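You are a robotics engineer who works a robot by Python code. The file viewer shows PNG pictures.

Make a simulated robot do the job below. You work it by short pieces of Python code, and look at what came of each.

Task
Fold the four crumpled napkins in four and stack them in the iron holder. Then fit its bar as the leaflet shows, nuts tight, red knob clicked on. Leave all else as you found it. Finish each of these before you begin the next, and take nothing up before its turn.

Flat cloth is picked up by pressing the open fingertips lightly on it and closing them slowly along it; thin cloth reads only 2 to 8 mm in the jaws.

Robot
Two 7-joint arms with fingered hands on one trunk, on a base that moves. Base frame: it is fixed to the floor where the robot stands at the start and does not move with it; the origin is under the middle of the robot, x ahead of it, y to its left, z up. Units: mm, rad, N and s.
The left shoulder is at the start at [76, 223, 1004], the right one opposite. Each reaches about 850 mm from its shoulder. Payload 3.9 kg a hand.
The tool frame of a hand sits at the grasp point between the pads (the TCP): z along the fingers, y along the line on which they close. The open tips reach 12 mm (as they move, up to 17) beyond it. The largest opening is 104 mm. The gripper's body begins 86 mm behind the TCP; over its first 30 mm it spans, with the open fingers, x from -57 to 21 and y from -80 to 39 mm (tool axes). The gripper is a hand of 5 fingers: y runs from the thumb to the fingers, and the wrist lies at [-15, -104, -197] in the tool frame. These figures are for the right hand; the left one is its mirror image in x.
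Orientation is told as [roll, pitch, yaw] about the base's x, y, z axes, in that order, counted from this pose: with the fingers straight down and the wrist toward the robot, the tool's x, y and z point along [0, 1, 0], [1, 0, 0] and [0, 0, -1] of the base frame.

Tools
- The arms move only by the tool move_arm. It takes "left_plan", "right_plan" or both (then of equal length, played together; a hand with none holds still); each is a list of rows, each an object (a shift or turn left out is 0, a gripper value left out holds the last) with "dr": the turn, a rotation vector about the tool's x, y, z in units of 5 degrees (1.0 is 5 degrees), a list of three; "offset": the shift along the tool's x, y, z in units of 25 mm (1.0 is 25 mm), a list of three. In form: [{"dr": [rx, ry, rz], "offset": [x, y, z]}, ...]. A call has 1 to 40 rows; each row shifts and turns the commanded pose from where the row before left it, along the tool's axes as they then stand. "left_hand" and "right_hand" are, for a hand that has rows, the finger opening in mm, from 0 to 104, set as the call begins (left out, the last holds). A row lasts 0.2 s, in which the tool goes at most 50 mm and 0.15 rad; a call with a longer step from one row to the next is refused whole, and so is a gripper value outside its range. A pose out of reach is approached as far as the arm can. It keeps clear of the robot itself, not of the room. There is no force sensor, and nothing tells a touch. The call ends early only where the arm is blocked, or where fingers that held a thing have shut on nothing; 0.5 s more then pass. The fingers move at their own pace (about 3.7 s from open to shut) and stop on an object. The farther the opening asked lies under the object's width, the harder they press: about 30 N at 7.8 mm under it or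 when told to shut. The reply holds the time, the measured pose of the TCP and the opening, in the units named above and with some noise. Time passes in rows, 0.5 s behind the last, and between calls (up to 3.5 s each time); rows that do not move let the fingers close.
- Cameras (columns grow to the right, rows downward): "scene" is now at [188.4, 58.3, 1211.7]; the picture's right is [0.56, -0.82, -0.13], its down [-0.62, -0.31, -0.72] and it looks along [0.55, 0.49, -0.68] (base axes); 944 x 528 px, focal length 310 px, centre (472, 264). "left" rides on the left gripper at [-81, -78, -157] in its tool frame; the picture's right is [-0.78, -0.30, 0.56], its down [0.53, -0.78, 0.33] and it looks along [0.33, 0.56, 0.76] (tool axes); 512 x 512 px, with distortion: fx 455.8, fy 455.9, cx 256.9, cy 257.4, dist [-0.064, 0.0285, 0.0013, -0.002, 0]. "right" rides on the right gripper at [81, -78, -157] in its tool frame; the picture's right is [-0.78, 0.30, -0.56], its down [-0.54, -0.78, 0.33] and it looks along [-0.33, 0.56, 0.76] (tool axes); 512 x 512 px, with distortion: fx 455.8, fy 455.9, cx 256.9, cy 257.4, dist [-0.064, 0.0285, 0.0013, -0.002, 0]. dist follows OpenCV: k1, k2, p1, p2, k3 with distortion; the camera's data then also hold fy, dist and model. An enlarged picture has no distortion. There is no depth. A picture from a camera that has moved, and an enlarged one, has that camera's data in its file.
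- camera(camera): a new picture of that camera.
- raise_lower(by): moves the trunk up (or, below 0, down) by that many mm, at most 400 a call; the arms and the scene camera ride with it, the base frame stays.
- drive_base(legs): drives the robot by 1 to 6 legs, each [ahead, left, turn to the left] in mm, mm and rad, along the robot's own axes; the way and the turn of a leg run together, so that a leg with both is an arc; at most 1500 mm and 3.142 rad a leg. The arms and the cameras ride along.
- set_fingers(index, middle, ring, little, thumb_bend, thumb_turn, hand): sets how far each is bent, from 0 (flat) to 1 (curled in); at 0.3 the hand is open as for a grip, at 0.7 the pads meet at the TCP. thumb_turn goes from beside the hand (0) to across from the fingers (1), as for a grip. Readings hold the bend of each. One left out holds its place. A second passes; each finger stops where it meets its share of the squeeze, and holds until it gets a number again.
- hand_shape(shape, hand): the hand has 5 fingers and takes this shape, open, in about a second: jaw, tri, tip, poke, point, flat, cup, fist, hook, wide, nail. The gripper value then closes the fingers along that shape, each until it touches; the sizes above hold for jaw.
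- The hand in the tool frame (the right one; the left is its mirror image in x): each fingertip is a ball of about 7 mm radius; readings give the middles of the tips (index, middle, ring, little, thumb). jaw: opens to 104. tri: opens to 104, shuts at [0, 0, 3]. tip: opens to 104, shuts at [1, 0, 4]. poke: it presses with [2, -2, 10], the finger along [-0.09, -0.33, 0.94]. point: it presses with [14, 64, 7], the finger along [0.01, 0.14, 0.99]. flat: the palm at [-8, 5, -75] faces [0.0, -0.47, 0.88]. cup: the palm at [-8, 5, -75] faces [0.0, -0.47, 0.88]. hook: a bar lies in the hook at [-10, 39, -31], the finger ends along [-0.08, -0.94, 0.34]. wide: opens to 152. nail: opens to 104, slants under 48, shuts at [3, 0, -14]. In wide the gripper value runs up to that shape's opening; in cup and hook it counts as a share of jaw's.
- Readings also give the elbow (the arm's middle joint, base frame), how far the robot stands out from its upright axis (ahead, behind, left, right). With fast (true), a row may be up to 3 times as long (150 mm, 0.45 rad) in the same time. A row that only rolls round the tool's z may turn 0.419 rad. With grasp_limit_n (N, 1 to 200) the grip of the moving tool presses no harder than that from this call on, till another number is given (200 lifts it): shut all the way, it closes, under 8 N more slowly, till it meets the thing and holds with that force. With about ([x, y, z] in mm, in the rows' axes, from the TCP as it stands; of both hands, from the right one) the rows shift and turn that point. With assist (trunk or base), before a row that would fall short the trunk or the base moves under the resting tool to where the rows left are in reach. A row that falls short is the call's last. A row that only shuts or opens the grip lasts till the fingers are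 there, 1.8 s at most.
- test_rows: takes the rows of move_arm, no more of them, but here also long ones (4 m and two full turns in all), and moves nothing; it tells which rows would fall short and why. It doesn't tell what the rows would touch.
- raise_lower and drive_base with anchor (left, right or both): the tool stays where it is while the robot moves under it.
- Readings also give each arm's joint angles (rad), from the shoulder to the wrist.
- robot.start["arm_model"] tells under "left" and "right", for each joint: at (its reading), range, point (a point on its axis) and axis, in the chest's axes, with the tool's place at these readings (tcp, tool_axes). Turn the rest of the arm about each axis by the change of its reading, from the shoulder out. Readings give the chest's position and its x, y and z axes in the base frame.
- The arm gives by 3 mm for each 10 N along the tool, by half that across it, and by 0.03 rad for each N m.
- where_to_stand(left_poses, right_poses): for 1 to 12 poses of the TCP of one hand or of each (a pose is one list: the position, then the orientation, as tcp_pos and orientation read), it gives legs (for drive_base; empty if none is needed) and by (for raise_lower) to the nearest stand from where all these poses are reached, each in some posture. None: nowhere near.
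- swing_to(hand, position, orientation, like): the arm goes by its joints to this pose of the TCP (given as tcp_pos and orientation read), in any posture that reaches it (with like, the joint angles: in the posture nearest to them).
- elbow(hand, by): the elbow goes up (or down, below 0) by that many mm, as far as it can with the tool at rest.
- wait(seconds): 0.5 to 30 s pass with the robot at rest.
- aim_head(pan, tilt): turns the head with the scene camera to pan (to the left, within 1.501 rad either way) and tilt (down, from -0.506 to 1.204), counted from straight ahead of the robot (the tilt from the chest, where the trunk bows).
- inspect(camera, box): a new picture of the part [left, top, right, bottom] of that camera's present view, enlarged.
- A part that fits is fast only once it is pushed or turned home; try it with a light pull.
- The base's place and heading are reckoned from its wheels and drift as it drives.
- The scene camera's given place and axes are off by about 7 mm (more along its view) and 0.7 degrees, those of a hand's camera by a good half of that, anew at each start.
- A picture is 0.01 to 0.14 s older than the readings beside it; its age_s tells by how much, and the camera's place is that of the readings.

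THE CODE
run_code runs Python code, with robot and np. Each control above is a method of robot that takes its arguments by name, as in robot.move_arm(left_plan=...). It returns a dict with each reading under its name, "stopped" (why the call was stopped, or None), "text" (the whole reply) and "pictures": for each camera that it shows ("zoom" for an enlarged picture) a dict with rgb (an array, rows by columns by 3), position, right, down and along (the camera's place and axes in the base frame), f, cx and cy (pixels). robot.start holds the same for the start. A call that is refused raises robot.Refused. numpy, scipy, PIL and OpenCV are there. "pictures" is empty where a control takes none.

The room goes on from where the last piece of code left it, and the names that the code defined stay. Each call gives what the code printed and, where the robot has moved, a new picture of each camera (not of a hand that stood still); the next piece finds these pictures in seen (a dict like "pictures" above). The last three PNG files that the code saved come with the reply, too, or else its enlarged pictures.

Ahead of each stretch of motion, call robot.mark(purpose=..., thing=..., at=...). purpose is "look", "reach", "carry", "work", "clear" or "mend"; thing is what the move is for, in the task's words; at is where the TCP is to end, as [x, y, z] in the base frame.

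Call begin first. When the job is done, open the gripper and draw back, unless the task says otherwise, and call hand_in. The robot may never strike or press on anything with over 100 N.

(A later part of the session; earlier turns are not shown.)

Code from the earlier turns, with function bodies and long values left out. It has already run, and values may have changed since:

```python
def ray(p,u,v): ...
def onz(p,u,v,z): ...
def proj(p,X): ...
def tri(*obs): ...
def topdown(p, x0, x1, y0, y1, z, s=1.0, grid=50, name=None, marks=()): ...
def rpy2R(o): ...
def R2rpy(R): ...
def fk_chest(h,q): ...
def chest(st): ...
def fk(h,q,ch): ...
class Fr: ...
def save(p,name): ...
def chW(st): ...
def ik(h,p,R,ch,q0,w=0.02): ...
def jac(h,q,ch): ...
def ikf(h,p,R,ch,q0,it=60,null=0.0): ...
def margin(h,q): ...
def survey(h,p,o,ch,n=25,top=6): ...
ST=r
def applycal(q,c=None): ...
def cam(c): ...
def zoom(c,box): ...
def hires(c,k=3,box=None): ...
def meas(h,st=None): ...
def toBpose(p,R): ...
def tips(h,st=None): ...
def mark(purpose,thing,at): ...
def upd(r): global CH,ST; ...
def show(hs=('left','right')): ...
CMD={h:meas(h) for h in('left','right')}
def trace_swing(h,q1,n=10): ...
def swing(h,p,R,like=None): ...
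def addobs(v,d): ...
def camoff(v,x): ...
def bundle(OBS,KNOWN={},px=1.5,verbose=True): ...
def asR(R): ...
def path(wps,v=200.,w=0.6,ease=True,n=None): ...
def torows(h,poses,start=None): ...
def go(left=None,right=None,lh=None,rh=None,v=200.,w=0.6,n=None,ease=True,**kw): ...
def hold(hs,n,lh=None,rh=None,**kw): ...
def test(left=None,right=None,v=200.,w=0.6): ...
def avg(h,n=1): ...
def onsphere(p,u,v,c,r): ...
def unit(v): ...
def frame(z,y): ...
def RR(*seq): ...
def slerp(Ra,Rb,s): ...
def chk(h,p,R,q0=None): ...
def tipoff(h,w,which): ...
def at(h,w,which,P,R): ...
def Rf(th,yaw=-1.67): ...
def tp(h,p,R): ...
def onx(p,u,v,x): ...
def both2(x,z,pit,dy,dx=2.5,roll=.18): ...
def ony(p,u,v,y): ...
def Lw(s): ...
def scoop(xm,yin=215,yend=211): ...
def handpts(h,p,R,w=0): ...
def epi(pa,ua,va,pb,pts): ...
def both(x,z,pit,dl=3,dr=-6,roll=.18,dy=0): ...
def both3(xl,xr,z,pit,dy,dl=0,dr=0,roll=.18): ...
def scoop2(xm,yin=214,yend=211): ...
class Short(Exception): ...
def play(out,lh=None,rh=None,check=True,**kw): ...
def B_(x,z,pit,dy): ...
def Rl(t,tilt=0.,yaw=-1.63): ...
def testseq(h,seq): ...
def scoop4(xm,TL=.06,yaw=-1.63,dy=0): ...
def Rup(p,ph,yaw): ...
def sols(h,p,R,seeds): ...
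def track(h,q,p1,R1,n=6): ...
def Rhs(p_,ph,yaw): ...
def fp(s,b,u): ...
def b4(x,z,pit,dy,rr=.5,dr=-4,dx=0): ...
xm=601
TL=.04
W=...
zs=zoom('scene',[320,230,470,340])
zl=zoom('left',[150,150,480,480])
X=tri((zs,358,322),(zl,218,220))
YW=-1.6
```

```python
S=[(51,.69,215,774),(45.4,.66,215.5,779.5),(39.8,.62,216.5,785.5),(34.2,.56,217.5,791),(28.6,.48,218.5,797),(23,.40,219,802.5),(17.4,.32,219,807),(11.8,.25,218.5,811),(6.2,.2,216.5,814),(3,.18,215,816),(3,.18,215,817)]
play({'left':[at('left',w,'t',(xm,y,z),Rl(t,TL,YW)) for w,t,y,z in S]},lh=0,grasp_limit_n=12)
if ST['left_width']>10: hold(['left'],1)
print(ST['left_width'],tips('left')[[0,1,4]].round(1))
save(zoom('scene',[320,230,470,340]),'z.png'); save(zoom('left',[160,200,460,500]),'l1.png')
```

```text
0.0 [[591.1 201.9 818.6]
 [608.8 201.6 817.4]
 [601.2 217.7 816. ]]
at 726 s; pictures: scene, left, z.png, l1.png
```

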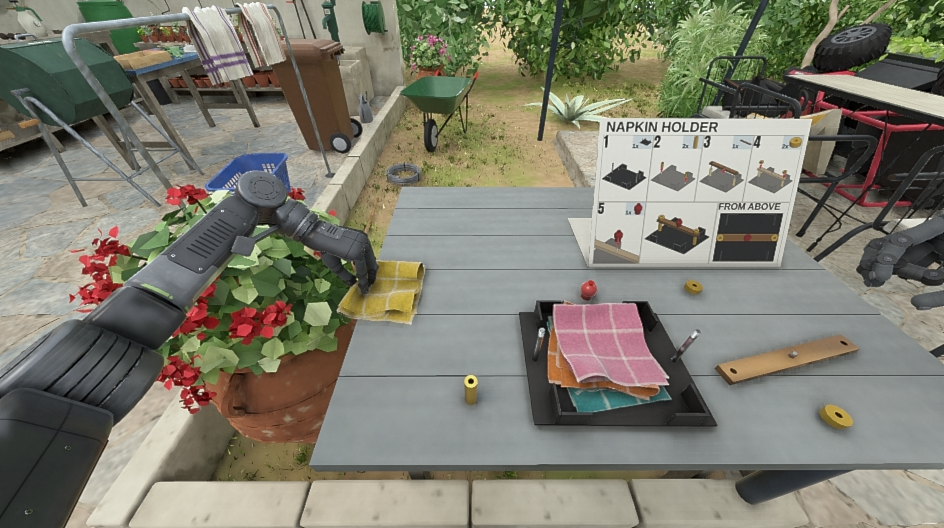

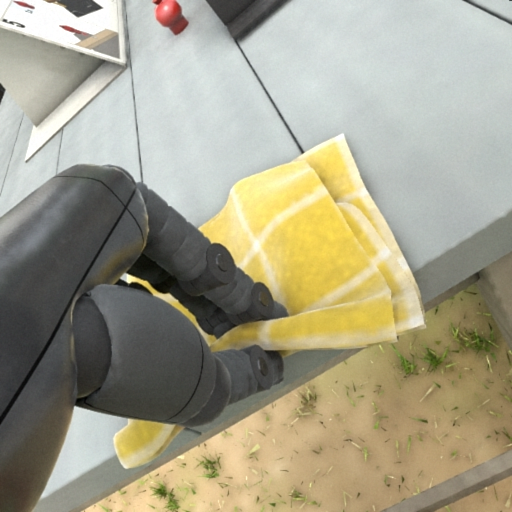

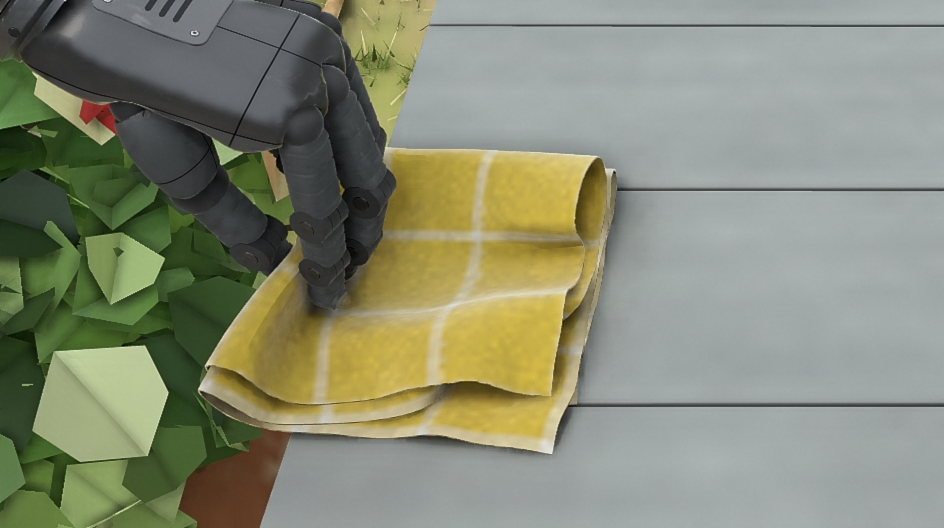

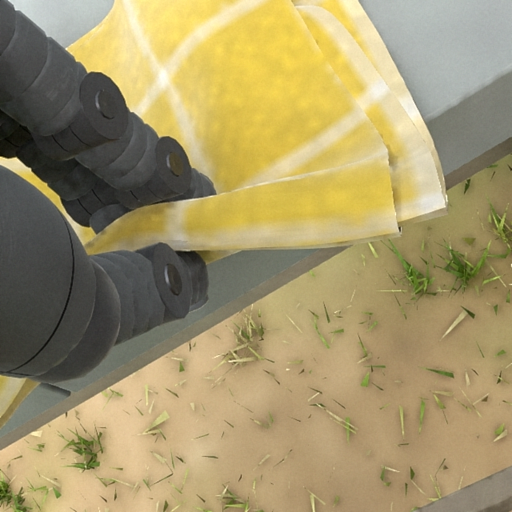

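```python
mark('carry','yellow napkin',(505,-222,875))
go(left=[((601,200,850),Rl(.1,TL,YW)),((599,172,912),Rl(.05,TL,YW))],v=140)
save(zoom('scene',[300,190,470,340]),'z.png')
```

```text
at 728 s; pictures: scene, left, z.png
```

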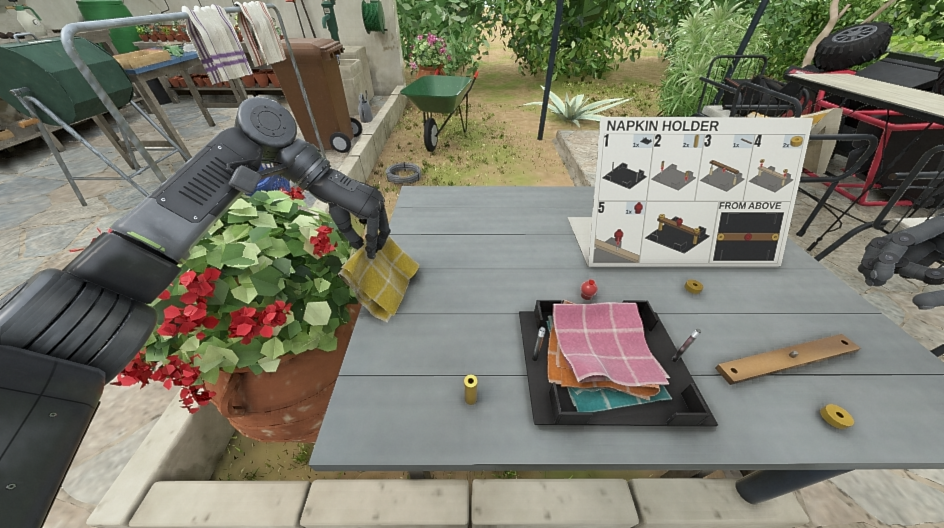

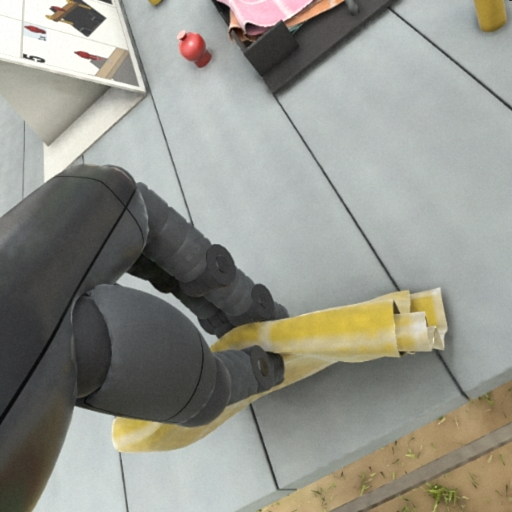

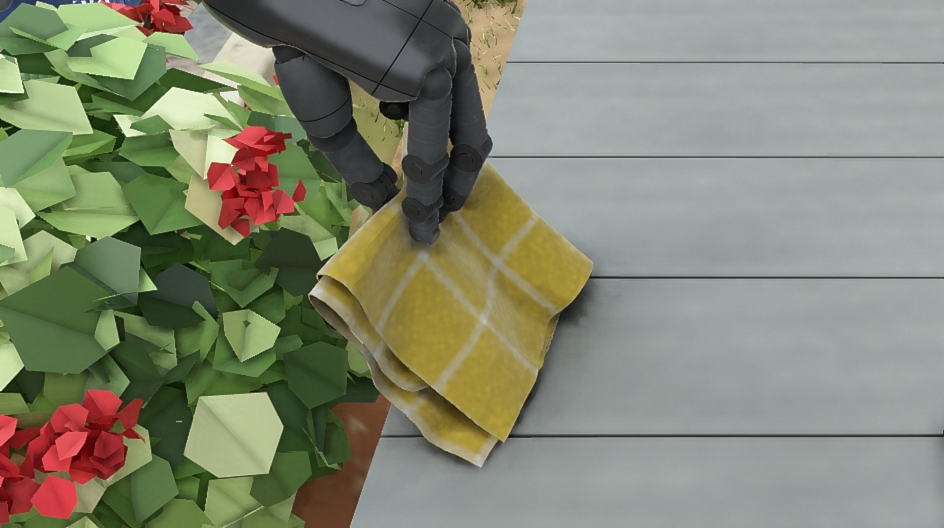

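```python
L=[((592,125,988),Rl(.0,TL,-1.55)),((530,10,1042),RR('x',-.08,'y',0,'z',-.9)),((440,-140,1050),RR('x',-.12,'y',.1,'z',-.35)),((388,-219,1030),RR('x',-.15,'y',.2))]
go(left=L,v=170,w=.55)
show(['left'])
zs=zoom('scene',[550,250,800,420]); save(zs,'z.png')
zr=zoom('right',[0,180,220,400]); save(zr,'r.png')
zl=zoom('left',[200,220,492,512]); save(zl,'l.png')
```

```text
left p [ 387.3 -218.4 1028.8] rpy [-0.148  0.202 -0.002] err [-0.7  0.6 -1.2] [ 0.002  0.002 -0.002] w 0.0 q [ 2.34 -0.22 -1.52  1.38  1.7  -1.5   1.7 ] elb [ 321.  132. 1221.]
at 733 s; pictures: scene, left, z.png, r.png, l.png
```

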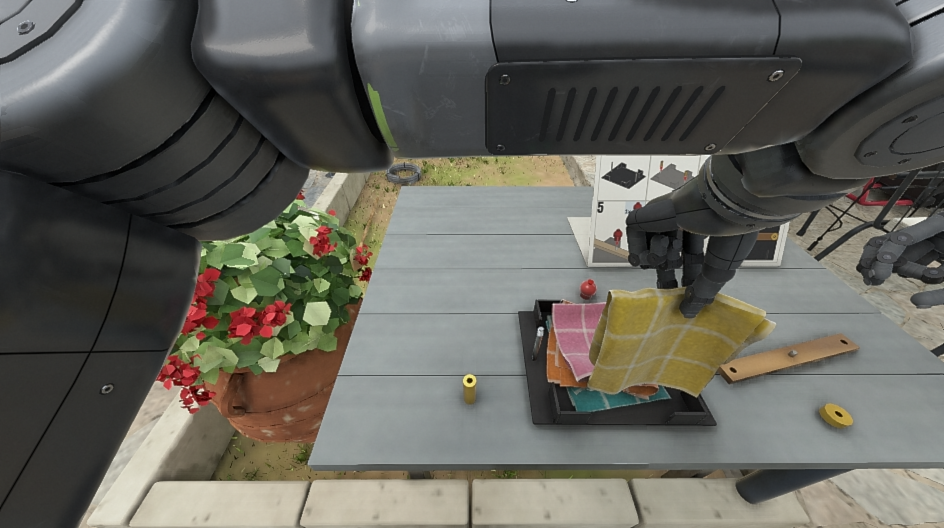

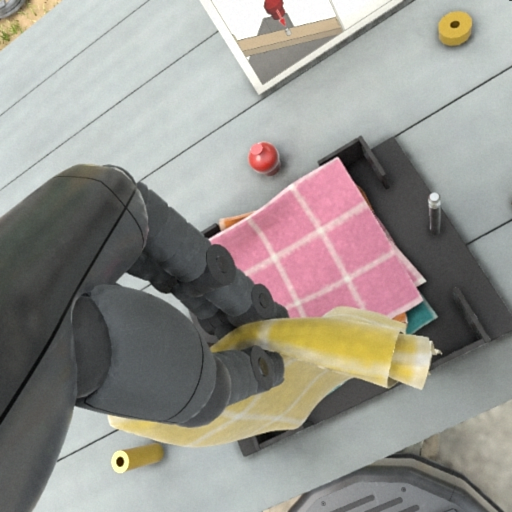

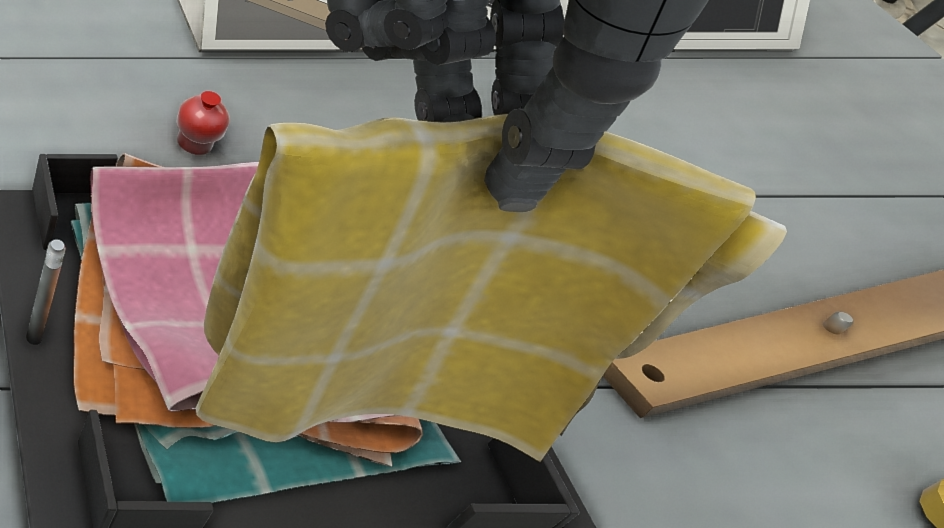

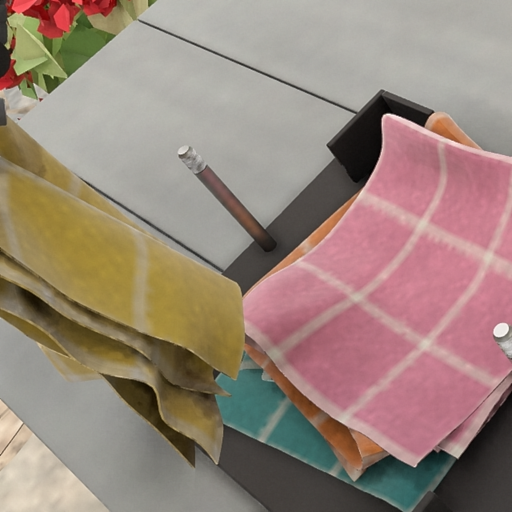

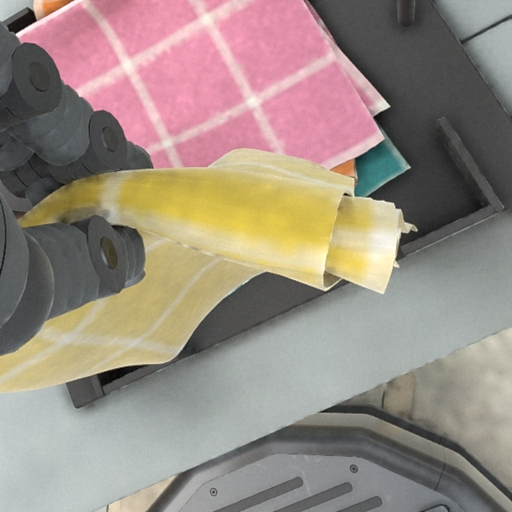

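```python
print('LR near',tri((zs,541,460),(zr,195,466)))
print('LR 2',tri((zs,562,434),(zr,217,464),(zl,415,228)))
print('stripeL',tri((zs,302,432),(zl,178,352)))
print('stripeR',tri((zs,408,414),(zl,262,273)))
print('TR inner',tri((zs,785,229),(zl,395,235)),'TR outer',tri((zs,753,195),(zl,333,235)))
lf=cam('left'); print('TL',tri((zs,268,127),(lf,110,420)))
print('LL',[onz(zs,197,412,z).round() for z in (895,905,915)])
print('LR far',[onz(zr,235,379,z).round() for z in (895,905,915)])
```

```text
LR near (array([ 347.356, -274.43 ,  896.826]), [1.8, 1.8])
LR 2 (array([ 354.783, -285.111,  900.574]), [0.9, 0.4, 1.2])
stripeL (array([ 352.315, -185.016,  902.853]), [0.7, 0.7])
stripeR (array([ 363.046, -228.698,  901.022]), [1.8, 1.8])
TR inner (array([ 349.772, -277.844, 1035.318]), [1.3, 1.3]) TR outer (array([ 354.693, -267.163, 1043.985]), [0.9, 0.9])
TL (array([ 384.666, -143.232, 1036.058]), [1.7, 1.7])
LL [array([ 365., -150.,  895.]), array([ 360., -146.,  905.]), array([ 355., -142.,  915.])]
LR far [array([ 380., -256.,  895.]), array([ 380., -267.,  905.]), array([ 379., -278.,  915.])]
at 734 s; pictures: none, as the robot has not moved
```

```python
L=[((404,-224,978),RR('x',-.13,'y',.16)),((416,-224,950),RR('x',-.13,'y',.18)),((450,-224,926),RR('x',-.15,'y',.27)),((482,-224,898),RR('x',-.18,'y',.35))]
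go(left=L,v=[130,90,90,90])
show(['left'])
zs=zoom('scene',[500,270,740,430]); save(zs,'z.png')
zr=zoom('right',[40,180,300,440]); save(zr,'r.png')
```

```text
left p [ 481.3 -223.7  897.1] rpy [-0.178  0.351 -0.002] err [-0.7  0.3 -0.9] [ 0.002  0.001 -0.003] w 0.0 q [ 1.95 -0.26 -1.6   1.11  1.51 -1.38  1.47] elb [ 366.  122. 1105.]
at 737 s; pictures: scene, left, z.png, r.png
```

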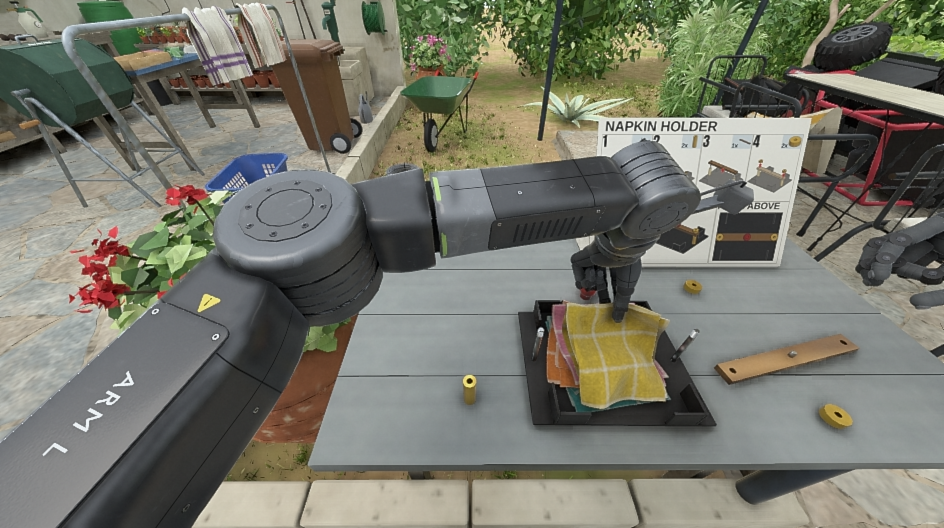

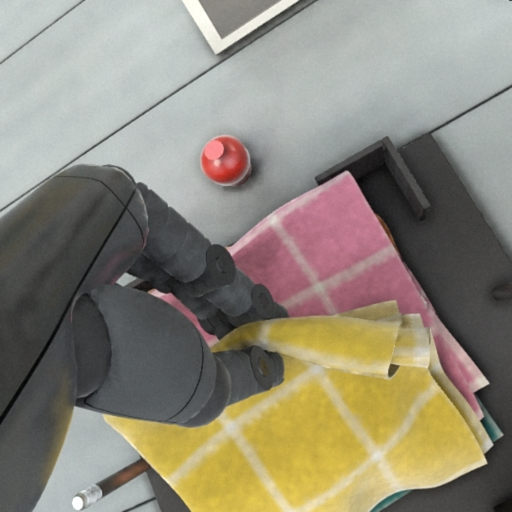

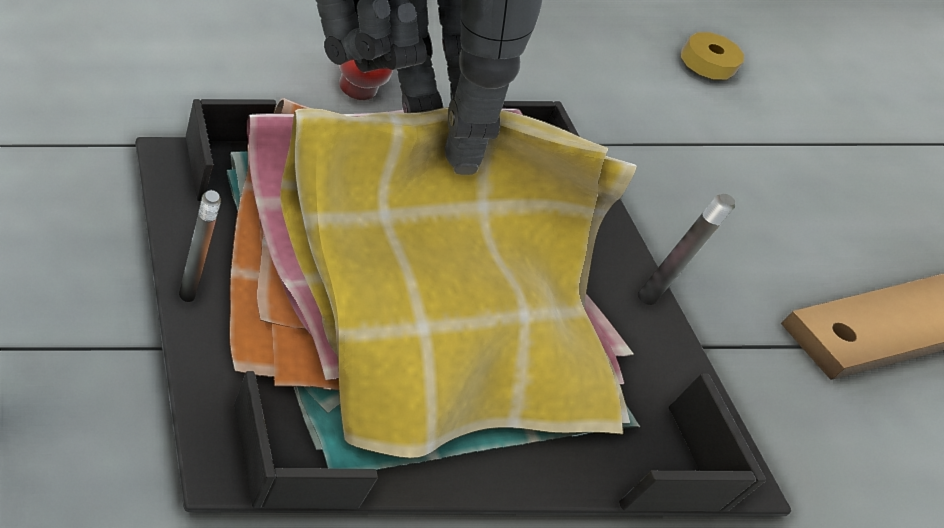

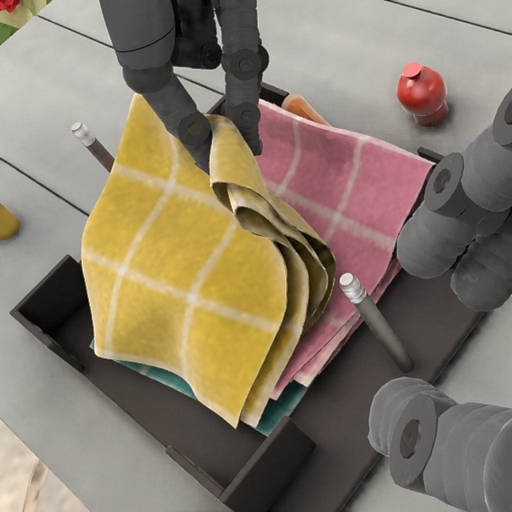

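```python
testseq('left',[((508,-221,872),RR('x',-.23,'y',.47)),((523,-219,882),RR('x',-.25,'y',.47)),((527,-203,928),RR('x',-.3,'y',.35))])
go(left=[((496,-222,885),RR('x',-.2,'y',.41)),((508,-221,872),RR('x',-.23,'y',.47))],v=70)
save(zoom('right',[40,180,300,440]),'r0.png')
mark('clear','yellow napkin',(527,-203,928))
hold(['left'],4,lh=22)
zs=zoom('scene',[500,270,740,430]); save(zs,'z.png')
zr=zoom('right',[40,180,300,440]); save(zr,'r.png')
```

```text
every row is in reach
left fingertips at the last pose, as now bent (base frame): [[615.0, 595.0, 925.0], [609.0, 611.0, 920.0], [618.0, 649.0, 980.0], [615.0, 662.0, 982.0], [599.0, 601.0, 928.0]]
at 740 s; pictures: scene, left, r0.png, z.png, r.png
```

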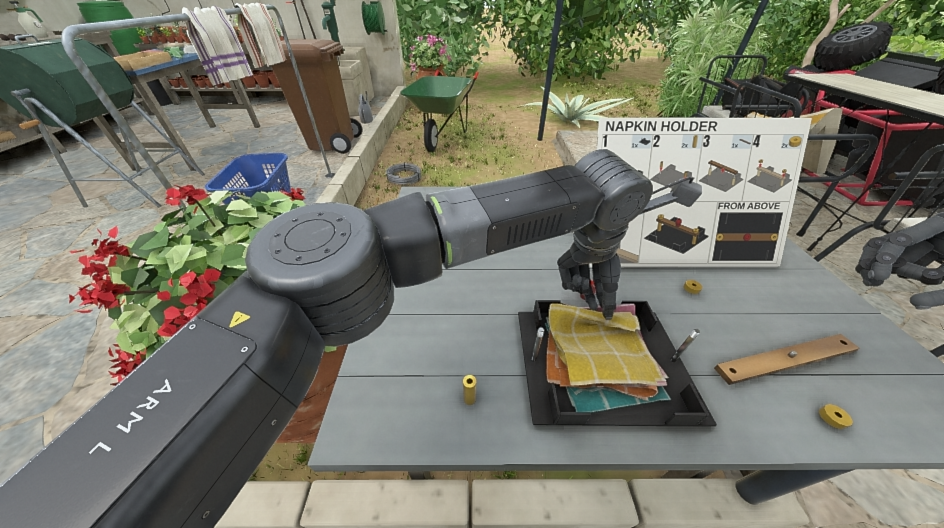

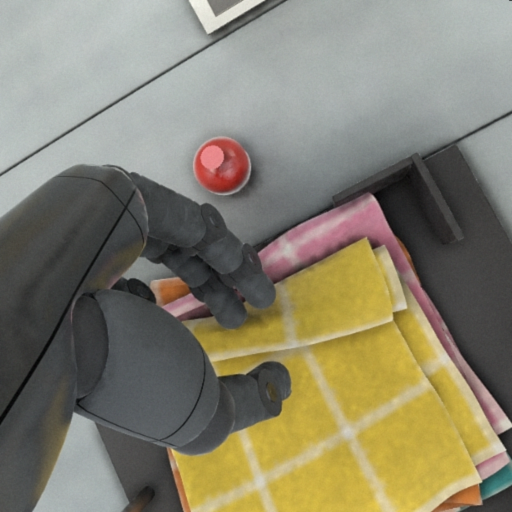

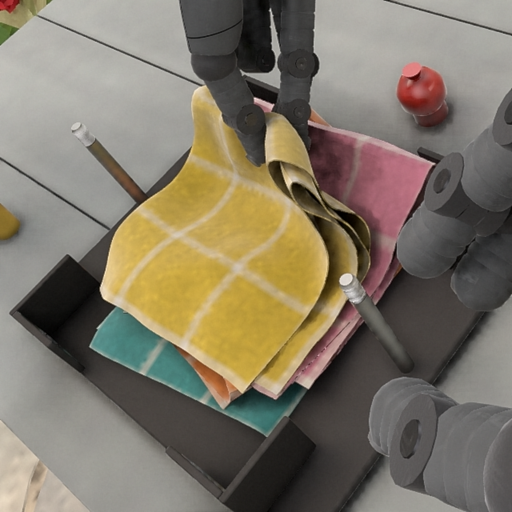

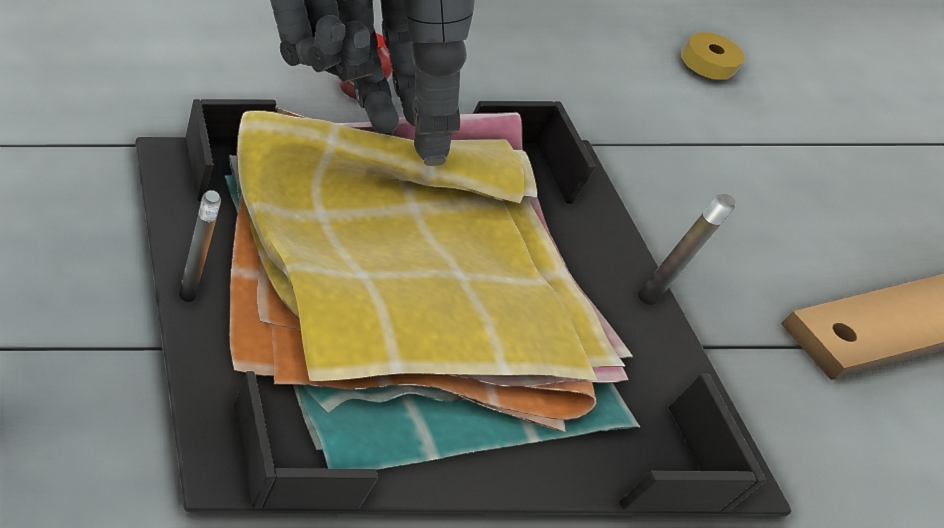

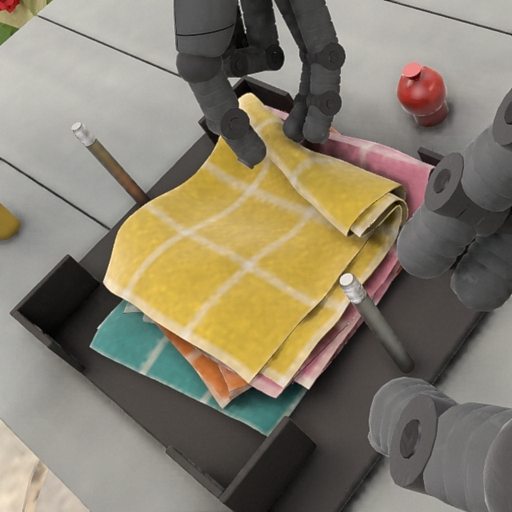

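```python
lf=cam('left')
print('flap corner',tri((zs,522,202),(zr,347,235),(lf,393,320)))
print('stripe end',tri((zr,270,163),(lf,300,347)))
print('crease R',tri((zs,512,140),(zr,402,185),(lf,366,238)))
print('FL',tri((zs,246,112),(zr,248,93)))
print('cross near',tri((zs,461,277),(zr,251,265),(lf,347,433)),tri((zs,358,274),(zr,186,231),(lf,261,481)))
print('NR',tri((zs,596,379),(zr,251,381)),'NL',tri((zs,309,379),(zr,104,286)))
print(tips('left')[[0,1,4]].round(1))
zl=zoom('left',[180,190,440,450]); save(zl,'l.png')
zr2=zoom('right',[130,210,270,350]); save(zr2,'r.png')
```

```text
flap corner (array([ 485.033, -276.506,  837.208]), [0.5, 0.4, 0.3])
stripe end (array([ 492.295, -234.242,  870.958]), [3.6, 3.6])
crease R (array([ 524.151, -284.218,  838.306]), [2.1, 0.2, 2.1])
FL (array([ 534.628, -147.165,  846.362]), [0.1, 0.1])
cross near (array([ 445.471, -233.582,  832.947]), [0.9, 1.3, 1.2]) (array([ 442.207, -184.127,  838.777]), [0.6, 0.4, 0.8])
NR (array([ 398.693, -280.072,  825.931]), [0.4, 0.4]) NL (array([ 394.541, -152.331,  828.738]), [1.5, 1.5])
[[ 521.8 -230.5  861.1]
 [ 520.8 -211.9  859.1]
 [ 488.9 -221.4  876.8]]
at 740 s; pictures: l.png, r.png
```

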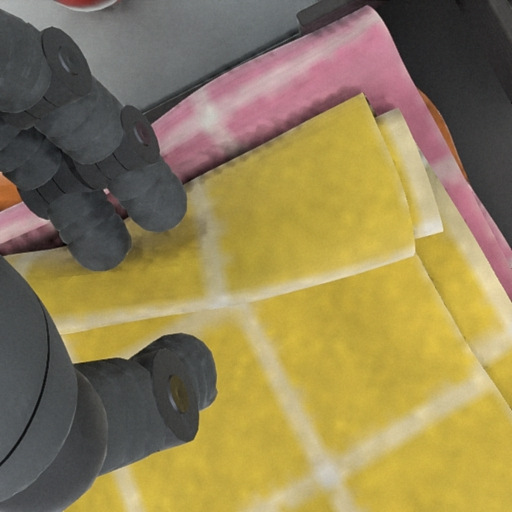

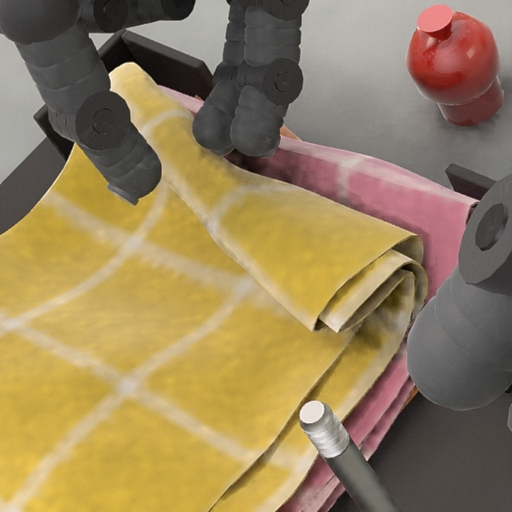

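```python
print('stripe end',tri((zr2,210,222),(zl,222,303)))
print('surface cross',tri((zr2,250,287),(zl,240,318)))
print('edge',epi(zr2,265,283,zl,[(222,303),(320,285),(416,254)]))
print('corner',tri((zr2,311,331),(zl,416,254)))
Rsw=RR('x',-.25,'y',-.3)
W=[at('left',40,'t',(478,-250,864),Rsw),at('left',40,'t',(476,-254,838),Rsw),at('left',40,'t',(494,-254,837),Rsw),at('left',40,'t',(513,-254,845),Rsw),at('left',40,'t',(532,-254,854),Rsw),at('left',40,'t',(546,-254,862),Rsw)]
testseq('left',W); print(handpts('left',*W[1],40)); print(handpts('left',*W[-1],40))
```

```text
stripe end (array([ 495.306, -230.588,  850.107]), [0.1, 0.1])
surface cross (array([ 490.414, -230.394,  821.356]), [3.8, 3.8])
edge (array([ 488.343, -257.528,  844.217]), 0.1, (339, 279))
corner (array([ 484.837, -276.232,  837.013]), [0.2, 0.2])
every row is in reach
left fingertips at the last pose, as now bent (base frame): [[683.0, 556.0, 876.0], [681.0, 574.0, 873.0], [637.0, 596.0, 915.0], [633.0, 608.0, 919.0], [647.0, 559.0, 864.0]]
{'backI': array([ 513., -252.,  945.]), 'backI2': array([ 504., -245.,  973.]), 'backL': array([ 519., -177.,  927.]), 'pipI': array([ 537., -259.,  910.]), 'pipM': array([ 540., -226.,  902.]), 'dipI': array([ 536., -265.,  879.]), 'ring': array([ 528., -206.,  904.]), 'little': array([ 522., -185.,  902.]), 'thumb': array([ 430., -238.,  888.]), 'thenar': array([ 405., -243.,  925.]), 'cam': array([ 376., -293.,  991.]), 'wrist': array([ 347., -190.,  997.])}
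{'backI': array([ 583., -252.,  969.]), 'backI2': array([ 574., -245.,  997.]), 'backL': array([ 589., -177.,  951.]), 'pipI': array([ 607., -259.,  934.]), 'pipM': array([ 610., -226.,  926.]), 'dipI': array([ 606., -265.,  903.]), 'ring': array([ 598., -206.,  928.]), 'little': array([ 592., -185.,  926.]), 'thumb': array([ 500., -238.,  912.]), 'thenar': array([ 475., -243.,  949.]), 'cam': array([ 446., -293., 1015.]), 'wrist': array([ 417., -190., 1021.])}
at 740 s; pictures: scene
```

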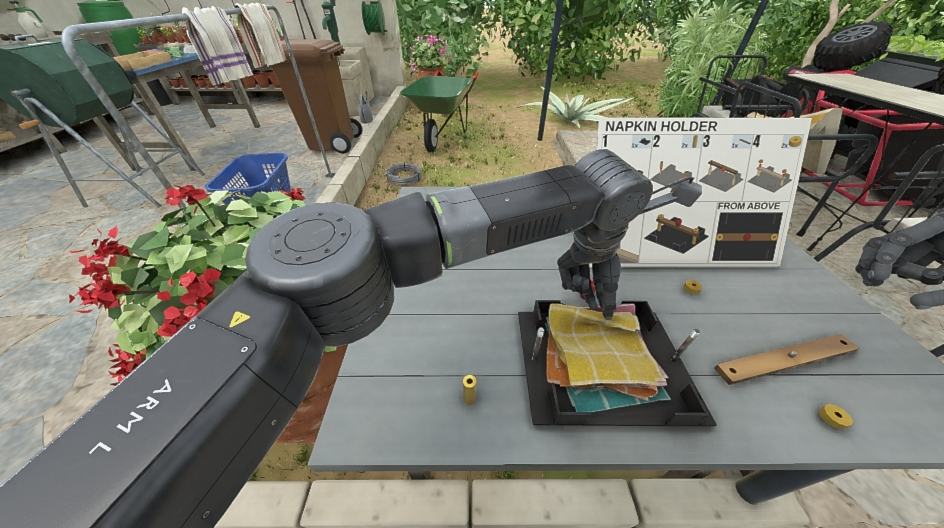

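```python
mark('mend','yellow napkin',W[-1][0])
W0=[((505,-232,885),RR('x',-.24,'y',.1))]
W[0]=at('left',40,'t',(473,-250,860),Rsw); W[1]=at('left',40,'t',(472,-254,839),Rsw)
go(left=W0+W,lh=40,v=[100,100,70,60,60,60,60],w=.6)
zs=zoom('scene',[500,270,740,430]); save(zs,'z.png')
zr=zoom('right',[40,180,300,440]); save(zr,'r.png')
```

```text
at 744 s; pictures: scene, left, z.png, r.png
```

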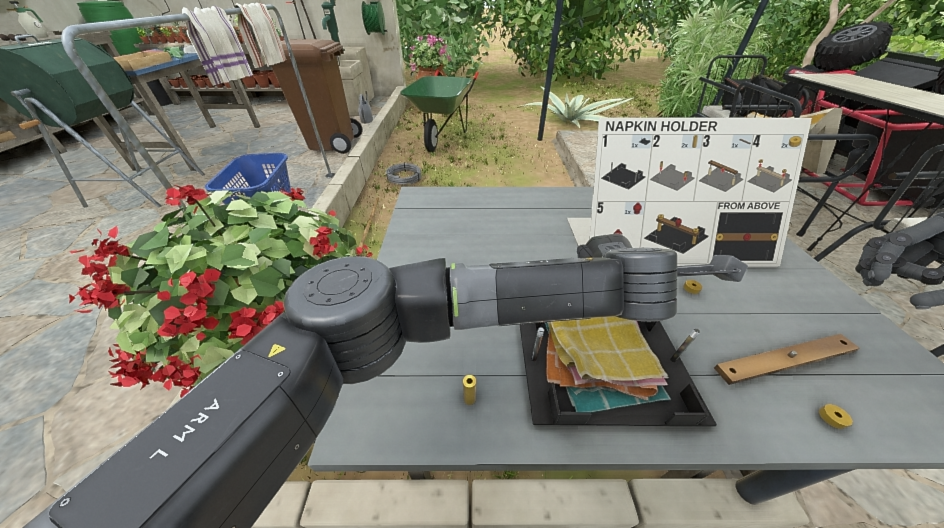

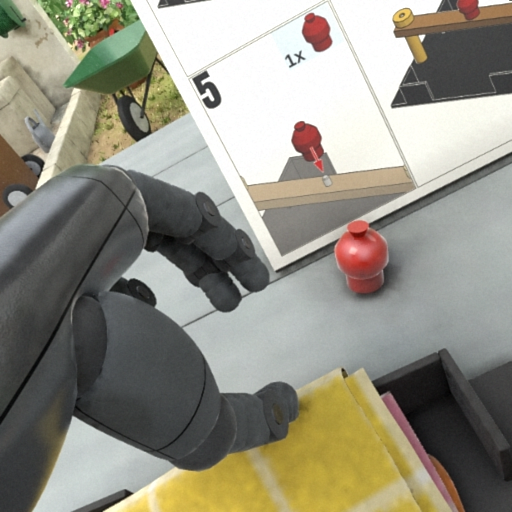

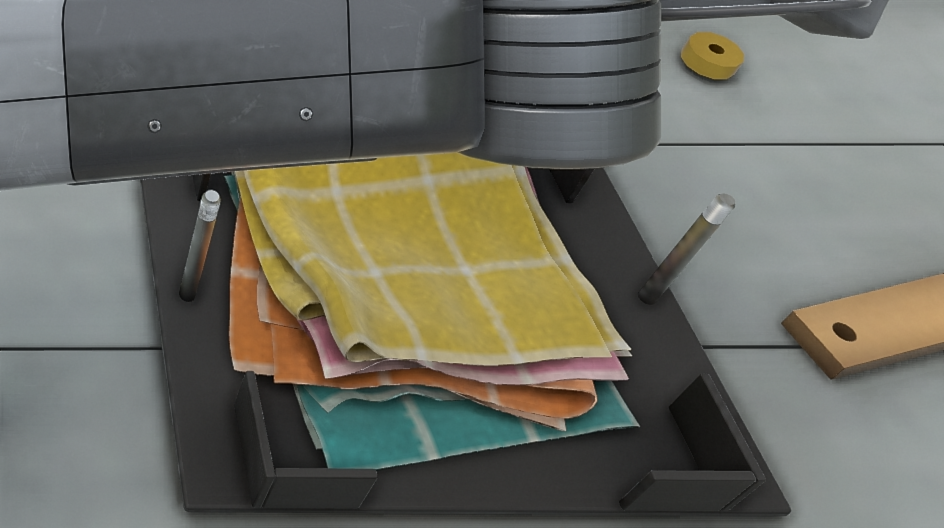

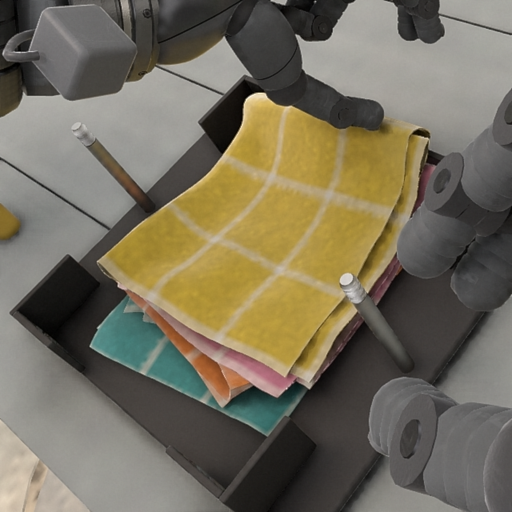

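```python
mark('clear','yellow napkin',(520,-150,960))
p,R=CMD['left']
go(left=[(p+[-2,3,30],R),((530,-160,960),RR('x',-.2,'y',.1,'z',-.5))],v=[90,160],w=.6)
zs=zoom('scene',[500,270,740,430]); save(zs,'z.png')
zr=zoom('right',[40,180,300,440]); save(zr,'r.png')
```

```text
at 746 s; pictures: scene, left, z.png, r.png
```

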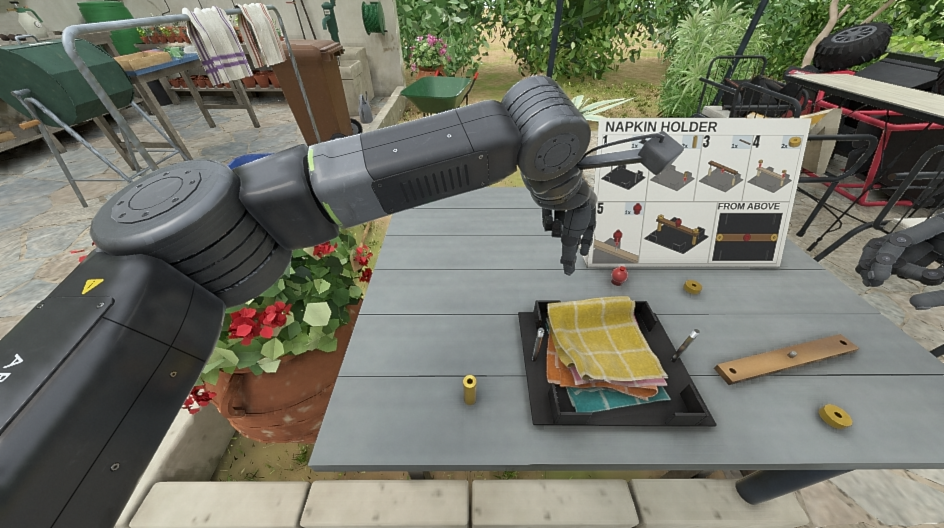

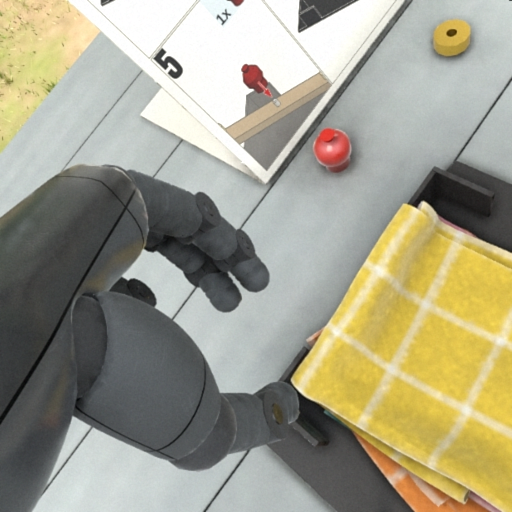

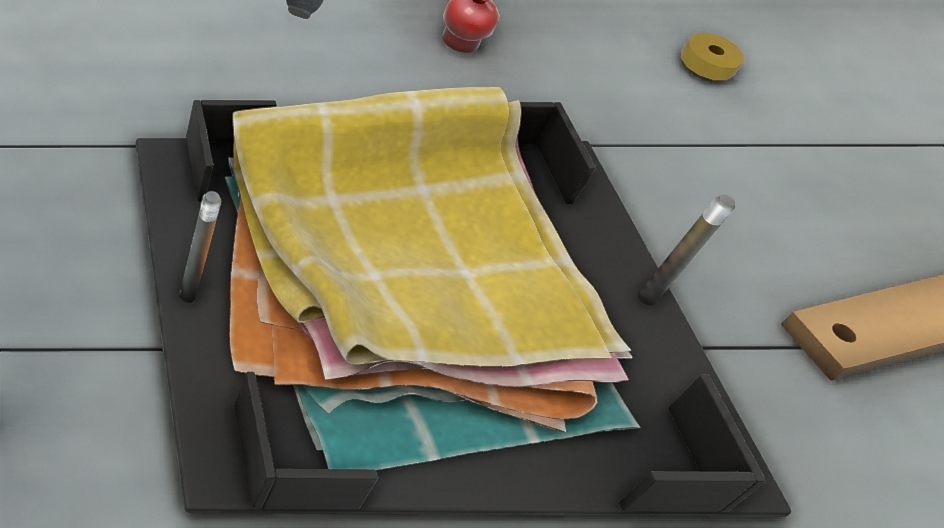

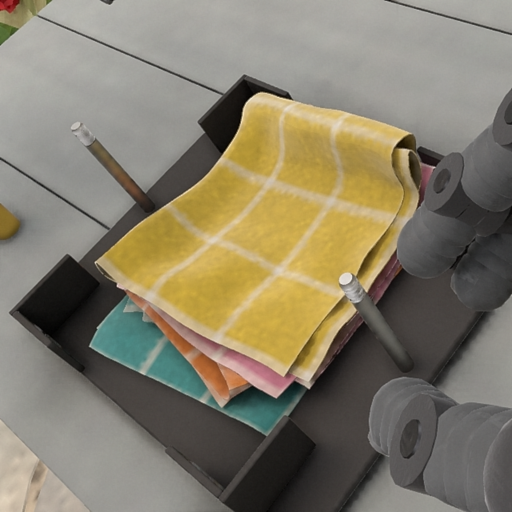

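```python
zk=zoom('scene',[595,255,645,295]); save(zk,'k.png')
zl=zoom('left',[292,110,372,190]); save(zl,'l.png')
lf=cam('left')
print('FL',tri((zs,234,114),(zr,247,96),(lf,291,384)))
print('FR',tri((zs,502,90),(zr,413,136),(lf,407,204)))
print('NR',tri((zs,609,356),(zr,287,377)),'NL',tri((zs,346,352),(zr,96,262)))
print(tips('left')[[0,1,4]].round(1))
```

```text
FL (array([ 538.219, -141.941,  841.192]), [0.4, 3.0, 3.2])
FR (array([ 545.108, -282.926,  854.401]), [0.9, 0.3, 0.6])
NR (array([ 411.072, -293.359,  822.251]), [0.3, 0.3]) NL (array([ 397.959, -162.932,  851.709]), [1.0, 1.0])
[[ 546.9 -181.3  955. ]
 [ 555.3 -165.1  953.3]
 [ 503.8 -147.2  960. ]]
at 746 s; pictures: k.png, l.png
```

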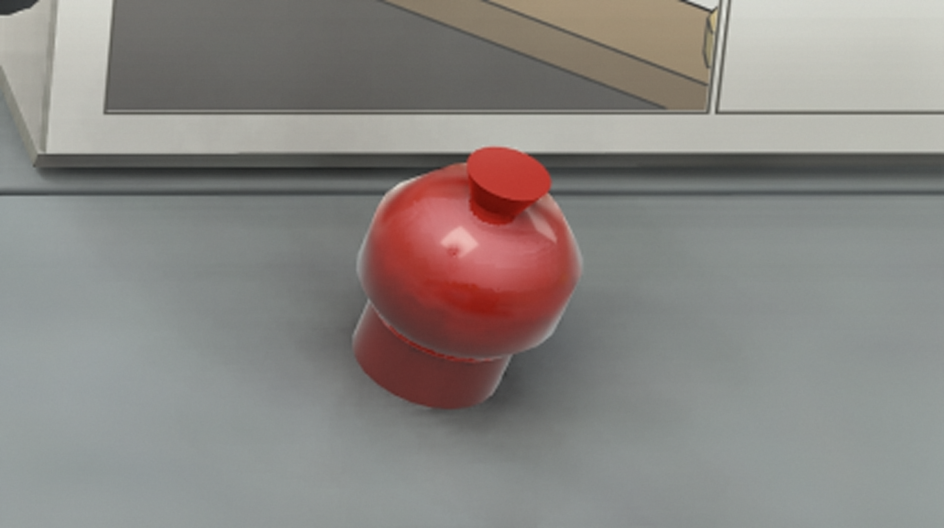

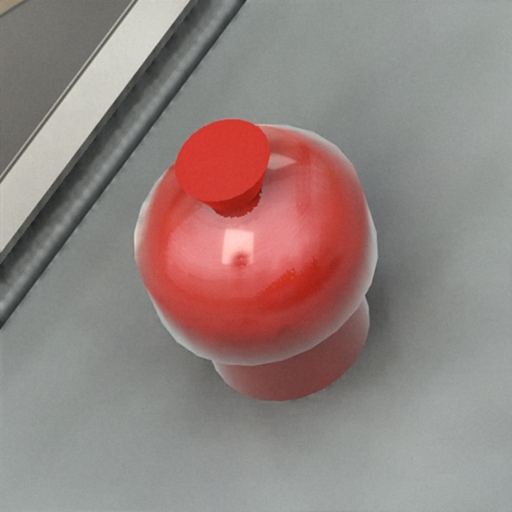

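```python
print('top',tri((zk,509,175),(zl,223,162)))
print('bulb',tri((zk,470,260),(zl,256,244)))
print('base',onz(zk,428,355,800),onz(zl,290,335,800))
for w in W: print({k:(w[0]+w[1]@tipoff('left',38,k)).round() for k in 'imt'})
# knob as seen at 740 s (right camera, which has not moved)
print([onz(zr2,437,20,z).round() for z in (843,850,855,860)])
```

```text
top (array([ 639.15 , -311.615,  836.275]), [0.4, 0.4])
bulb (array([ 638.064, -310.851,  819.271]), [0.3, 0.3])
base [ 636.293 -310.122  800.   ] [ 636.506 -309.099  800.   ]
{'i': array([ 524., -259.,  877.]), 'm': array([ 525., -242.,  873.]), 't': array([ 474., -250.,  860.])}
{'i': array([ 523., -263.,  856.]), 'm': array([ 524., -246.,  852.]), 't': array([ 473., -254.,  839.])}
{'i': array([ 545., -263.,  854.]), 'm': array([ 546., -246.,  850.]), 't': array([ 495., -254.,  837.])}
{'i': array([ 564., -263.,  862.]), 'm': array([ 565., -246.,  858.]), 't': array([ 514., -254.,  845.])}
{'i': array([ 583., -263.,  871.]), 'm': array([ 584., -246.,  867.]), 't': array([ 533., -254.,  854.])}
{'i': array([ 597., -263.,  879.]), 'm': array([ 598., -246.,  875.]), 't': array([ 547., -254.,  862.])}
[array([ 593., -239.,  843.]), array([ 588., -245.,  850.]), array([ 585., -250.,  855.]), array([ 581., -255.,  860.])]
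at 746 s; pictures: none, as the robot has not moved
```

```python
save(zoom('scene',[590,115,815,270]),'a.png')
save(zoom('scene',[700,130,812,205]),'b.png')
save(zoom('scene',[590,195,790,268]),'c.png')
```

```text
at 746 s; pictures: a.png, b.png, c.png
```

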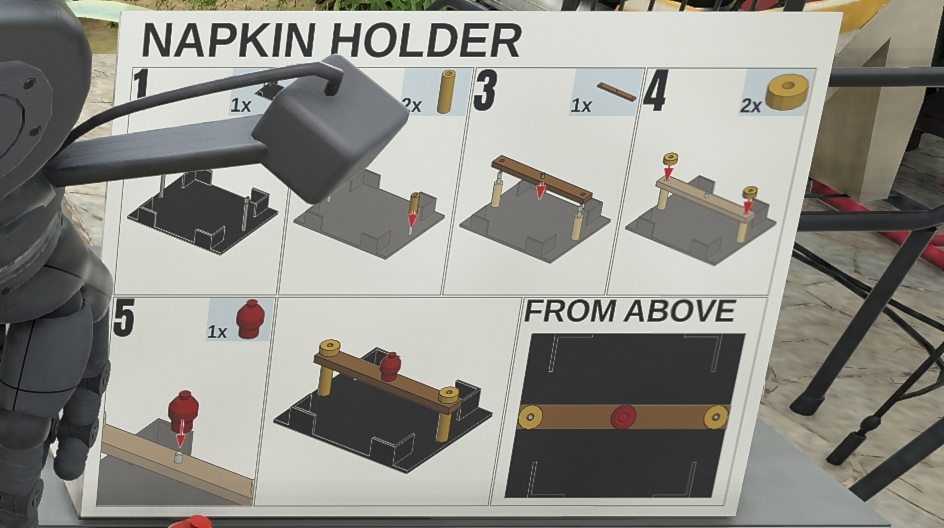

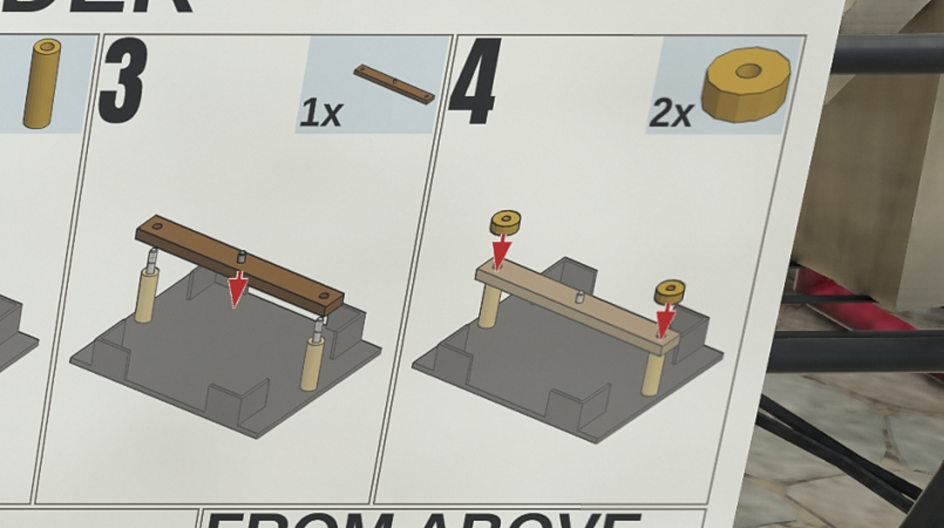

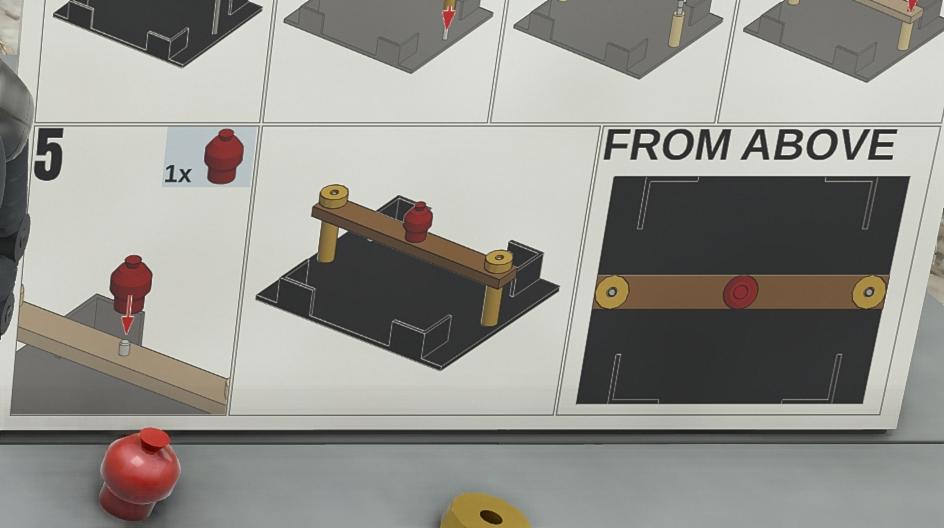

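```python
s1=zoom('scene',[445,368,495,408]); save(s1,'a.png')
r1=zoom('right',[0,255,80,335]); save(r1,'b.png')
s2=zoom('scene',[515,322,565,367]); save(s2,'c.png')
```

```text
at 746 s; pictures: a.png, b.png, c.png
```

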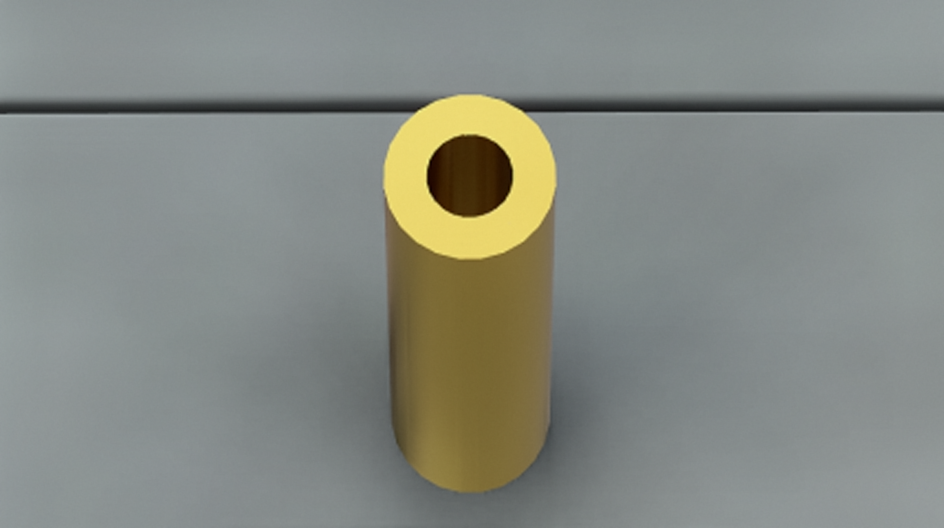

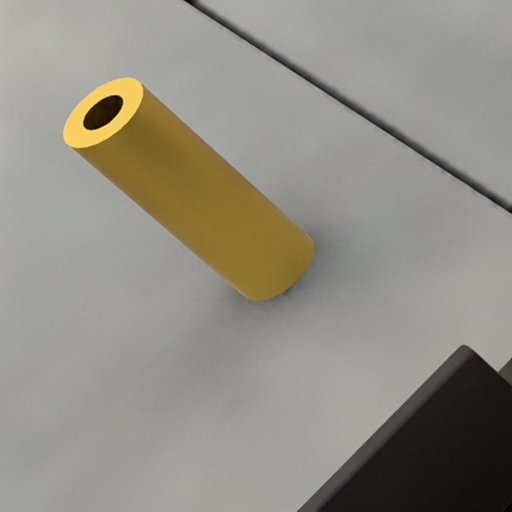

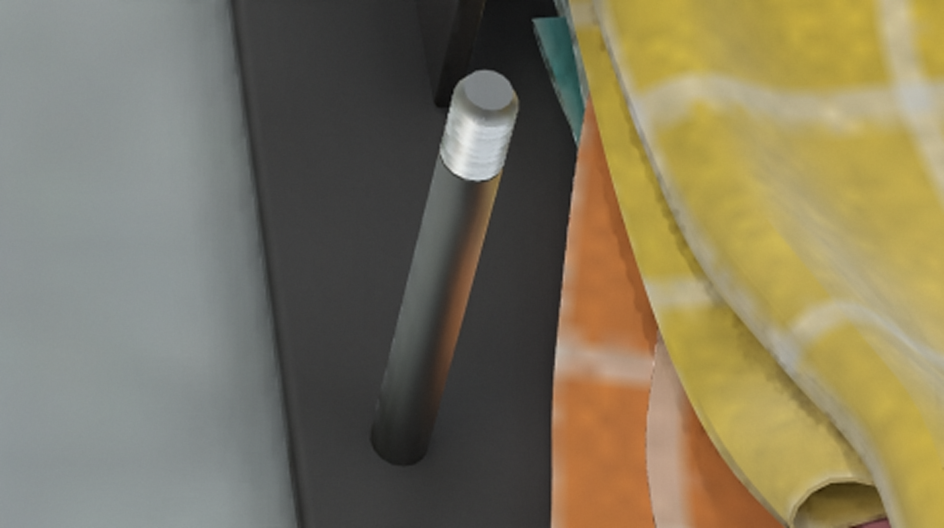

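```python
r2=zoom('right',[55,225,135,305]); save(r2,'a.png')
s3=zoom('scene',[660,322,710,367]); save(s3,'b.png')
r3=zoom('right',[190,305,270,385]); save(r3,'c.png')
```

```text
at 746 s; pictures: a.png, b.png, c.png
```

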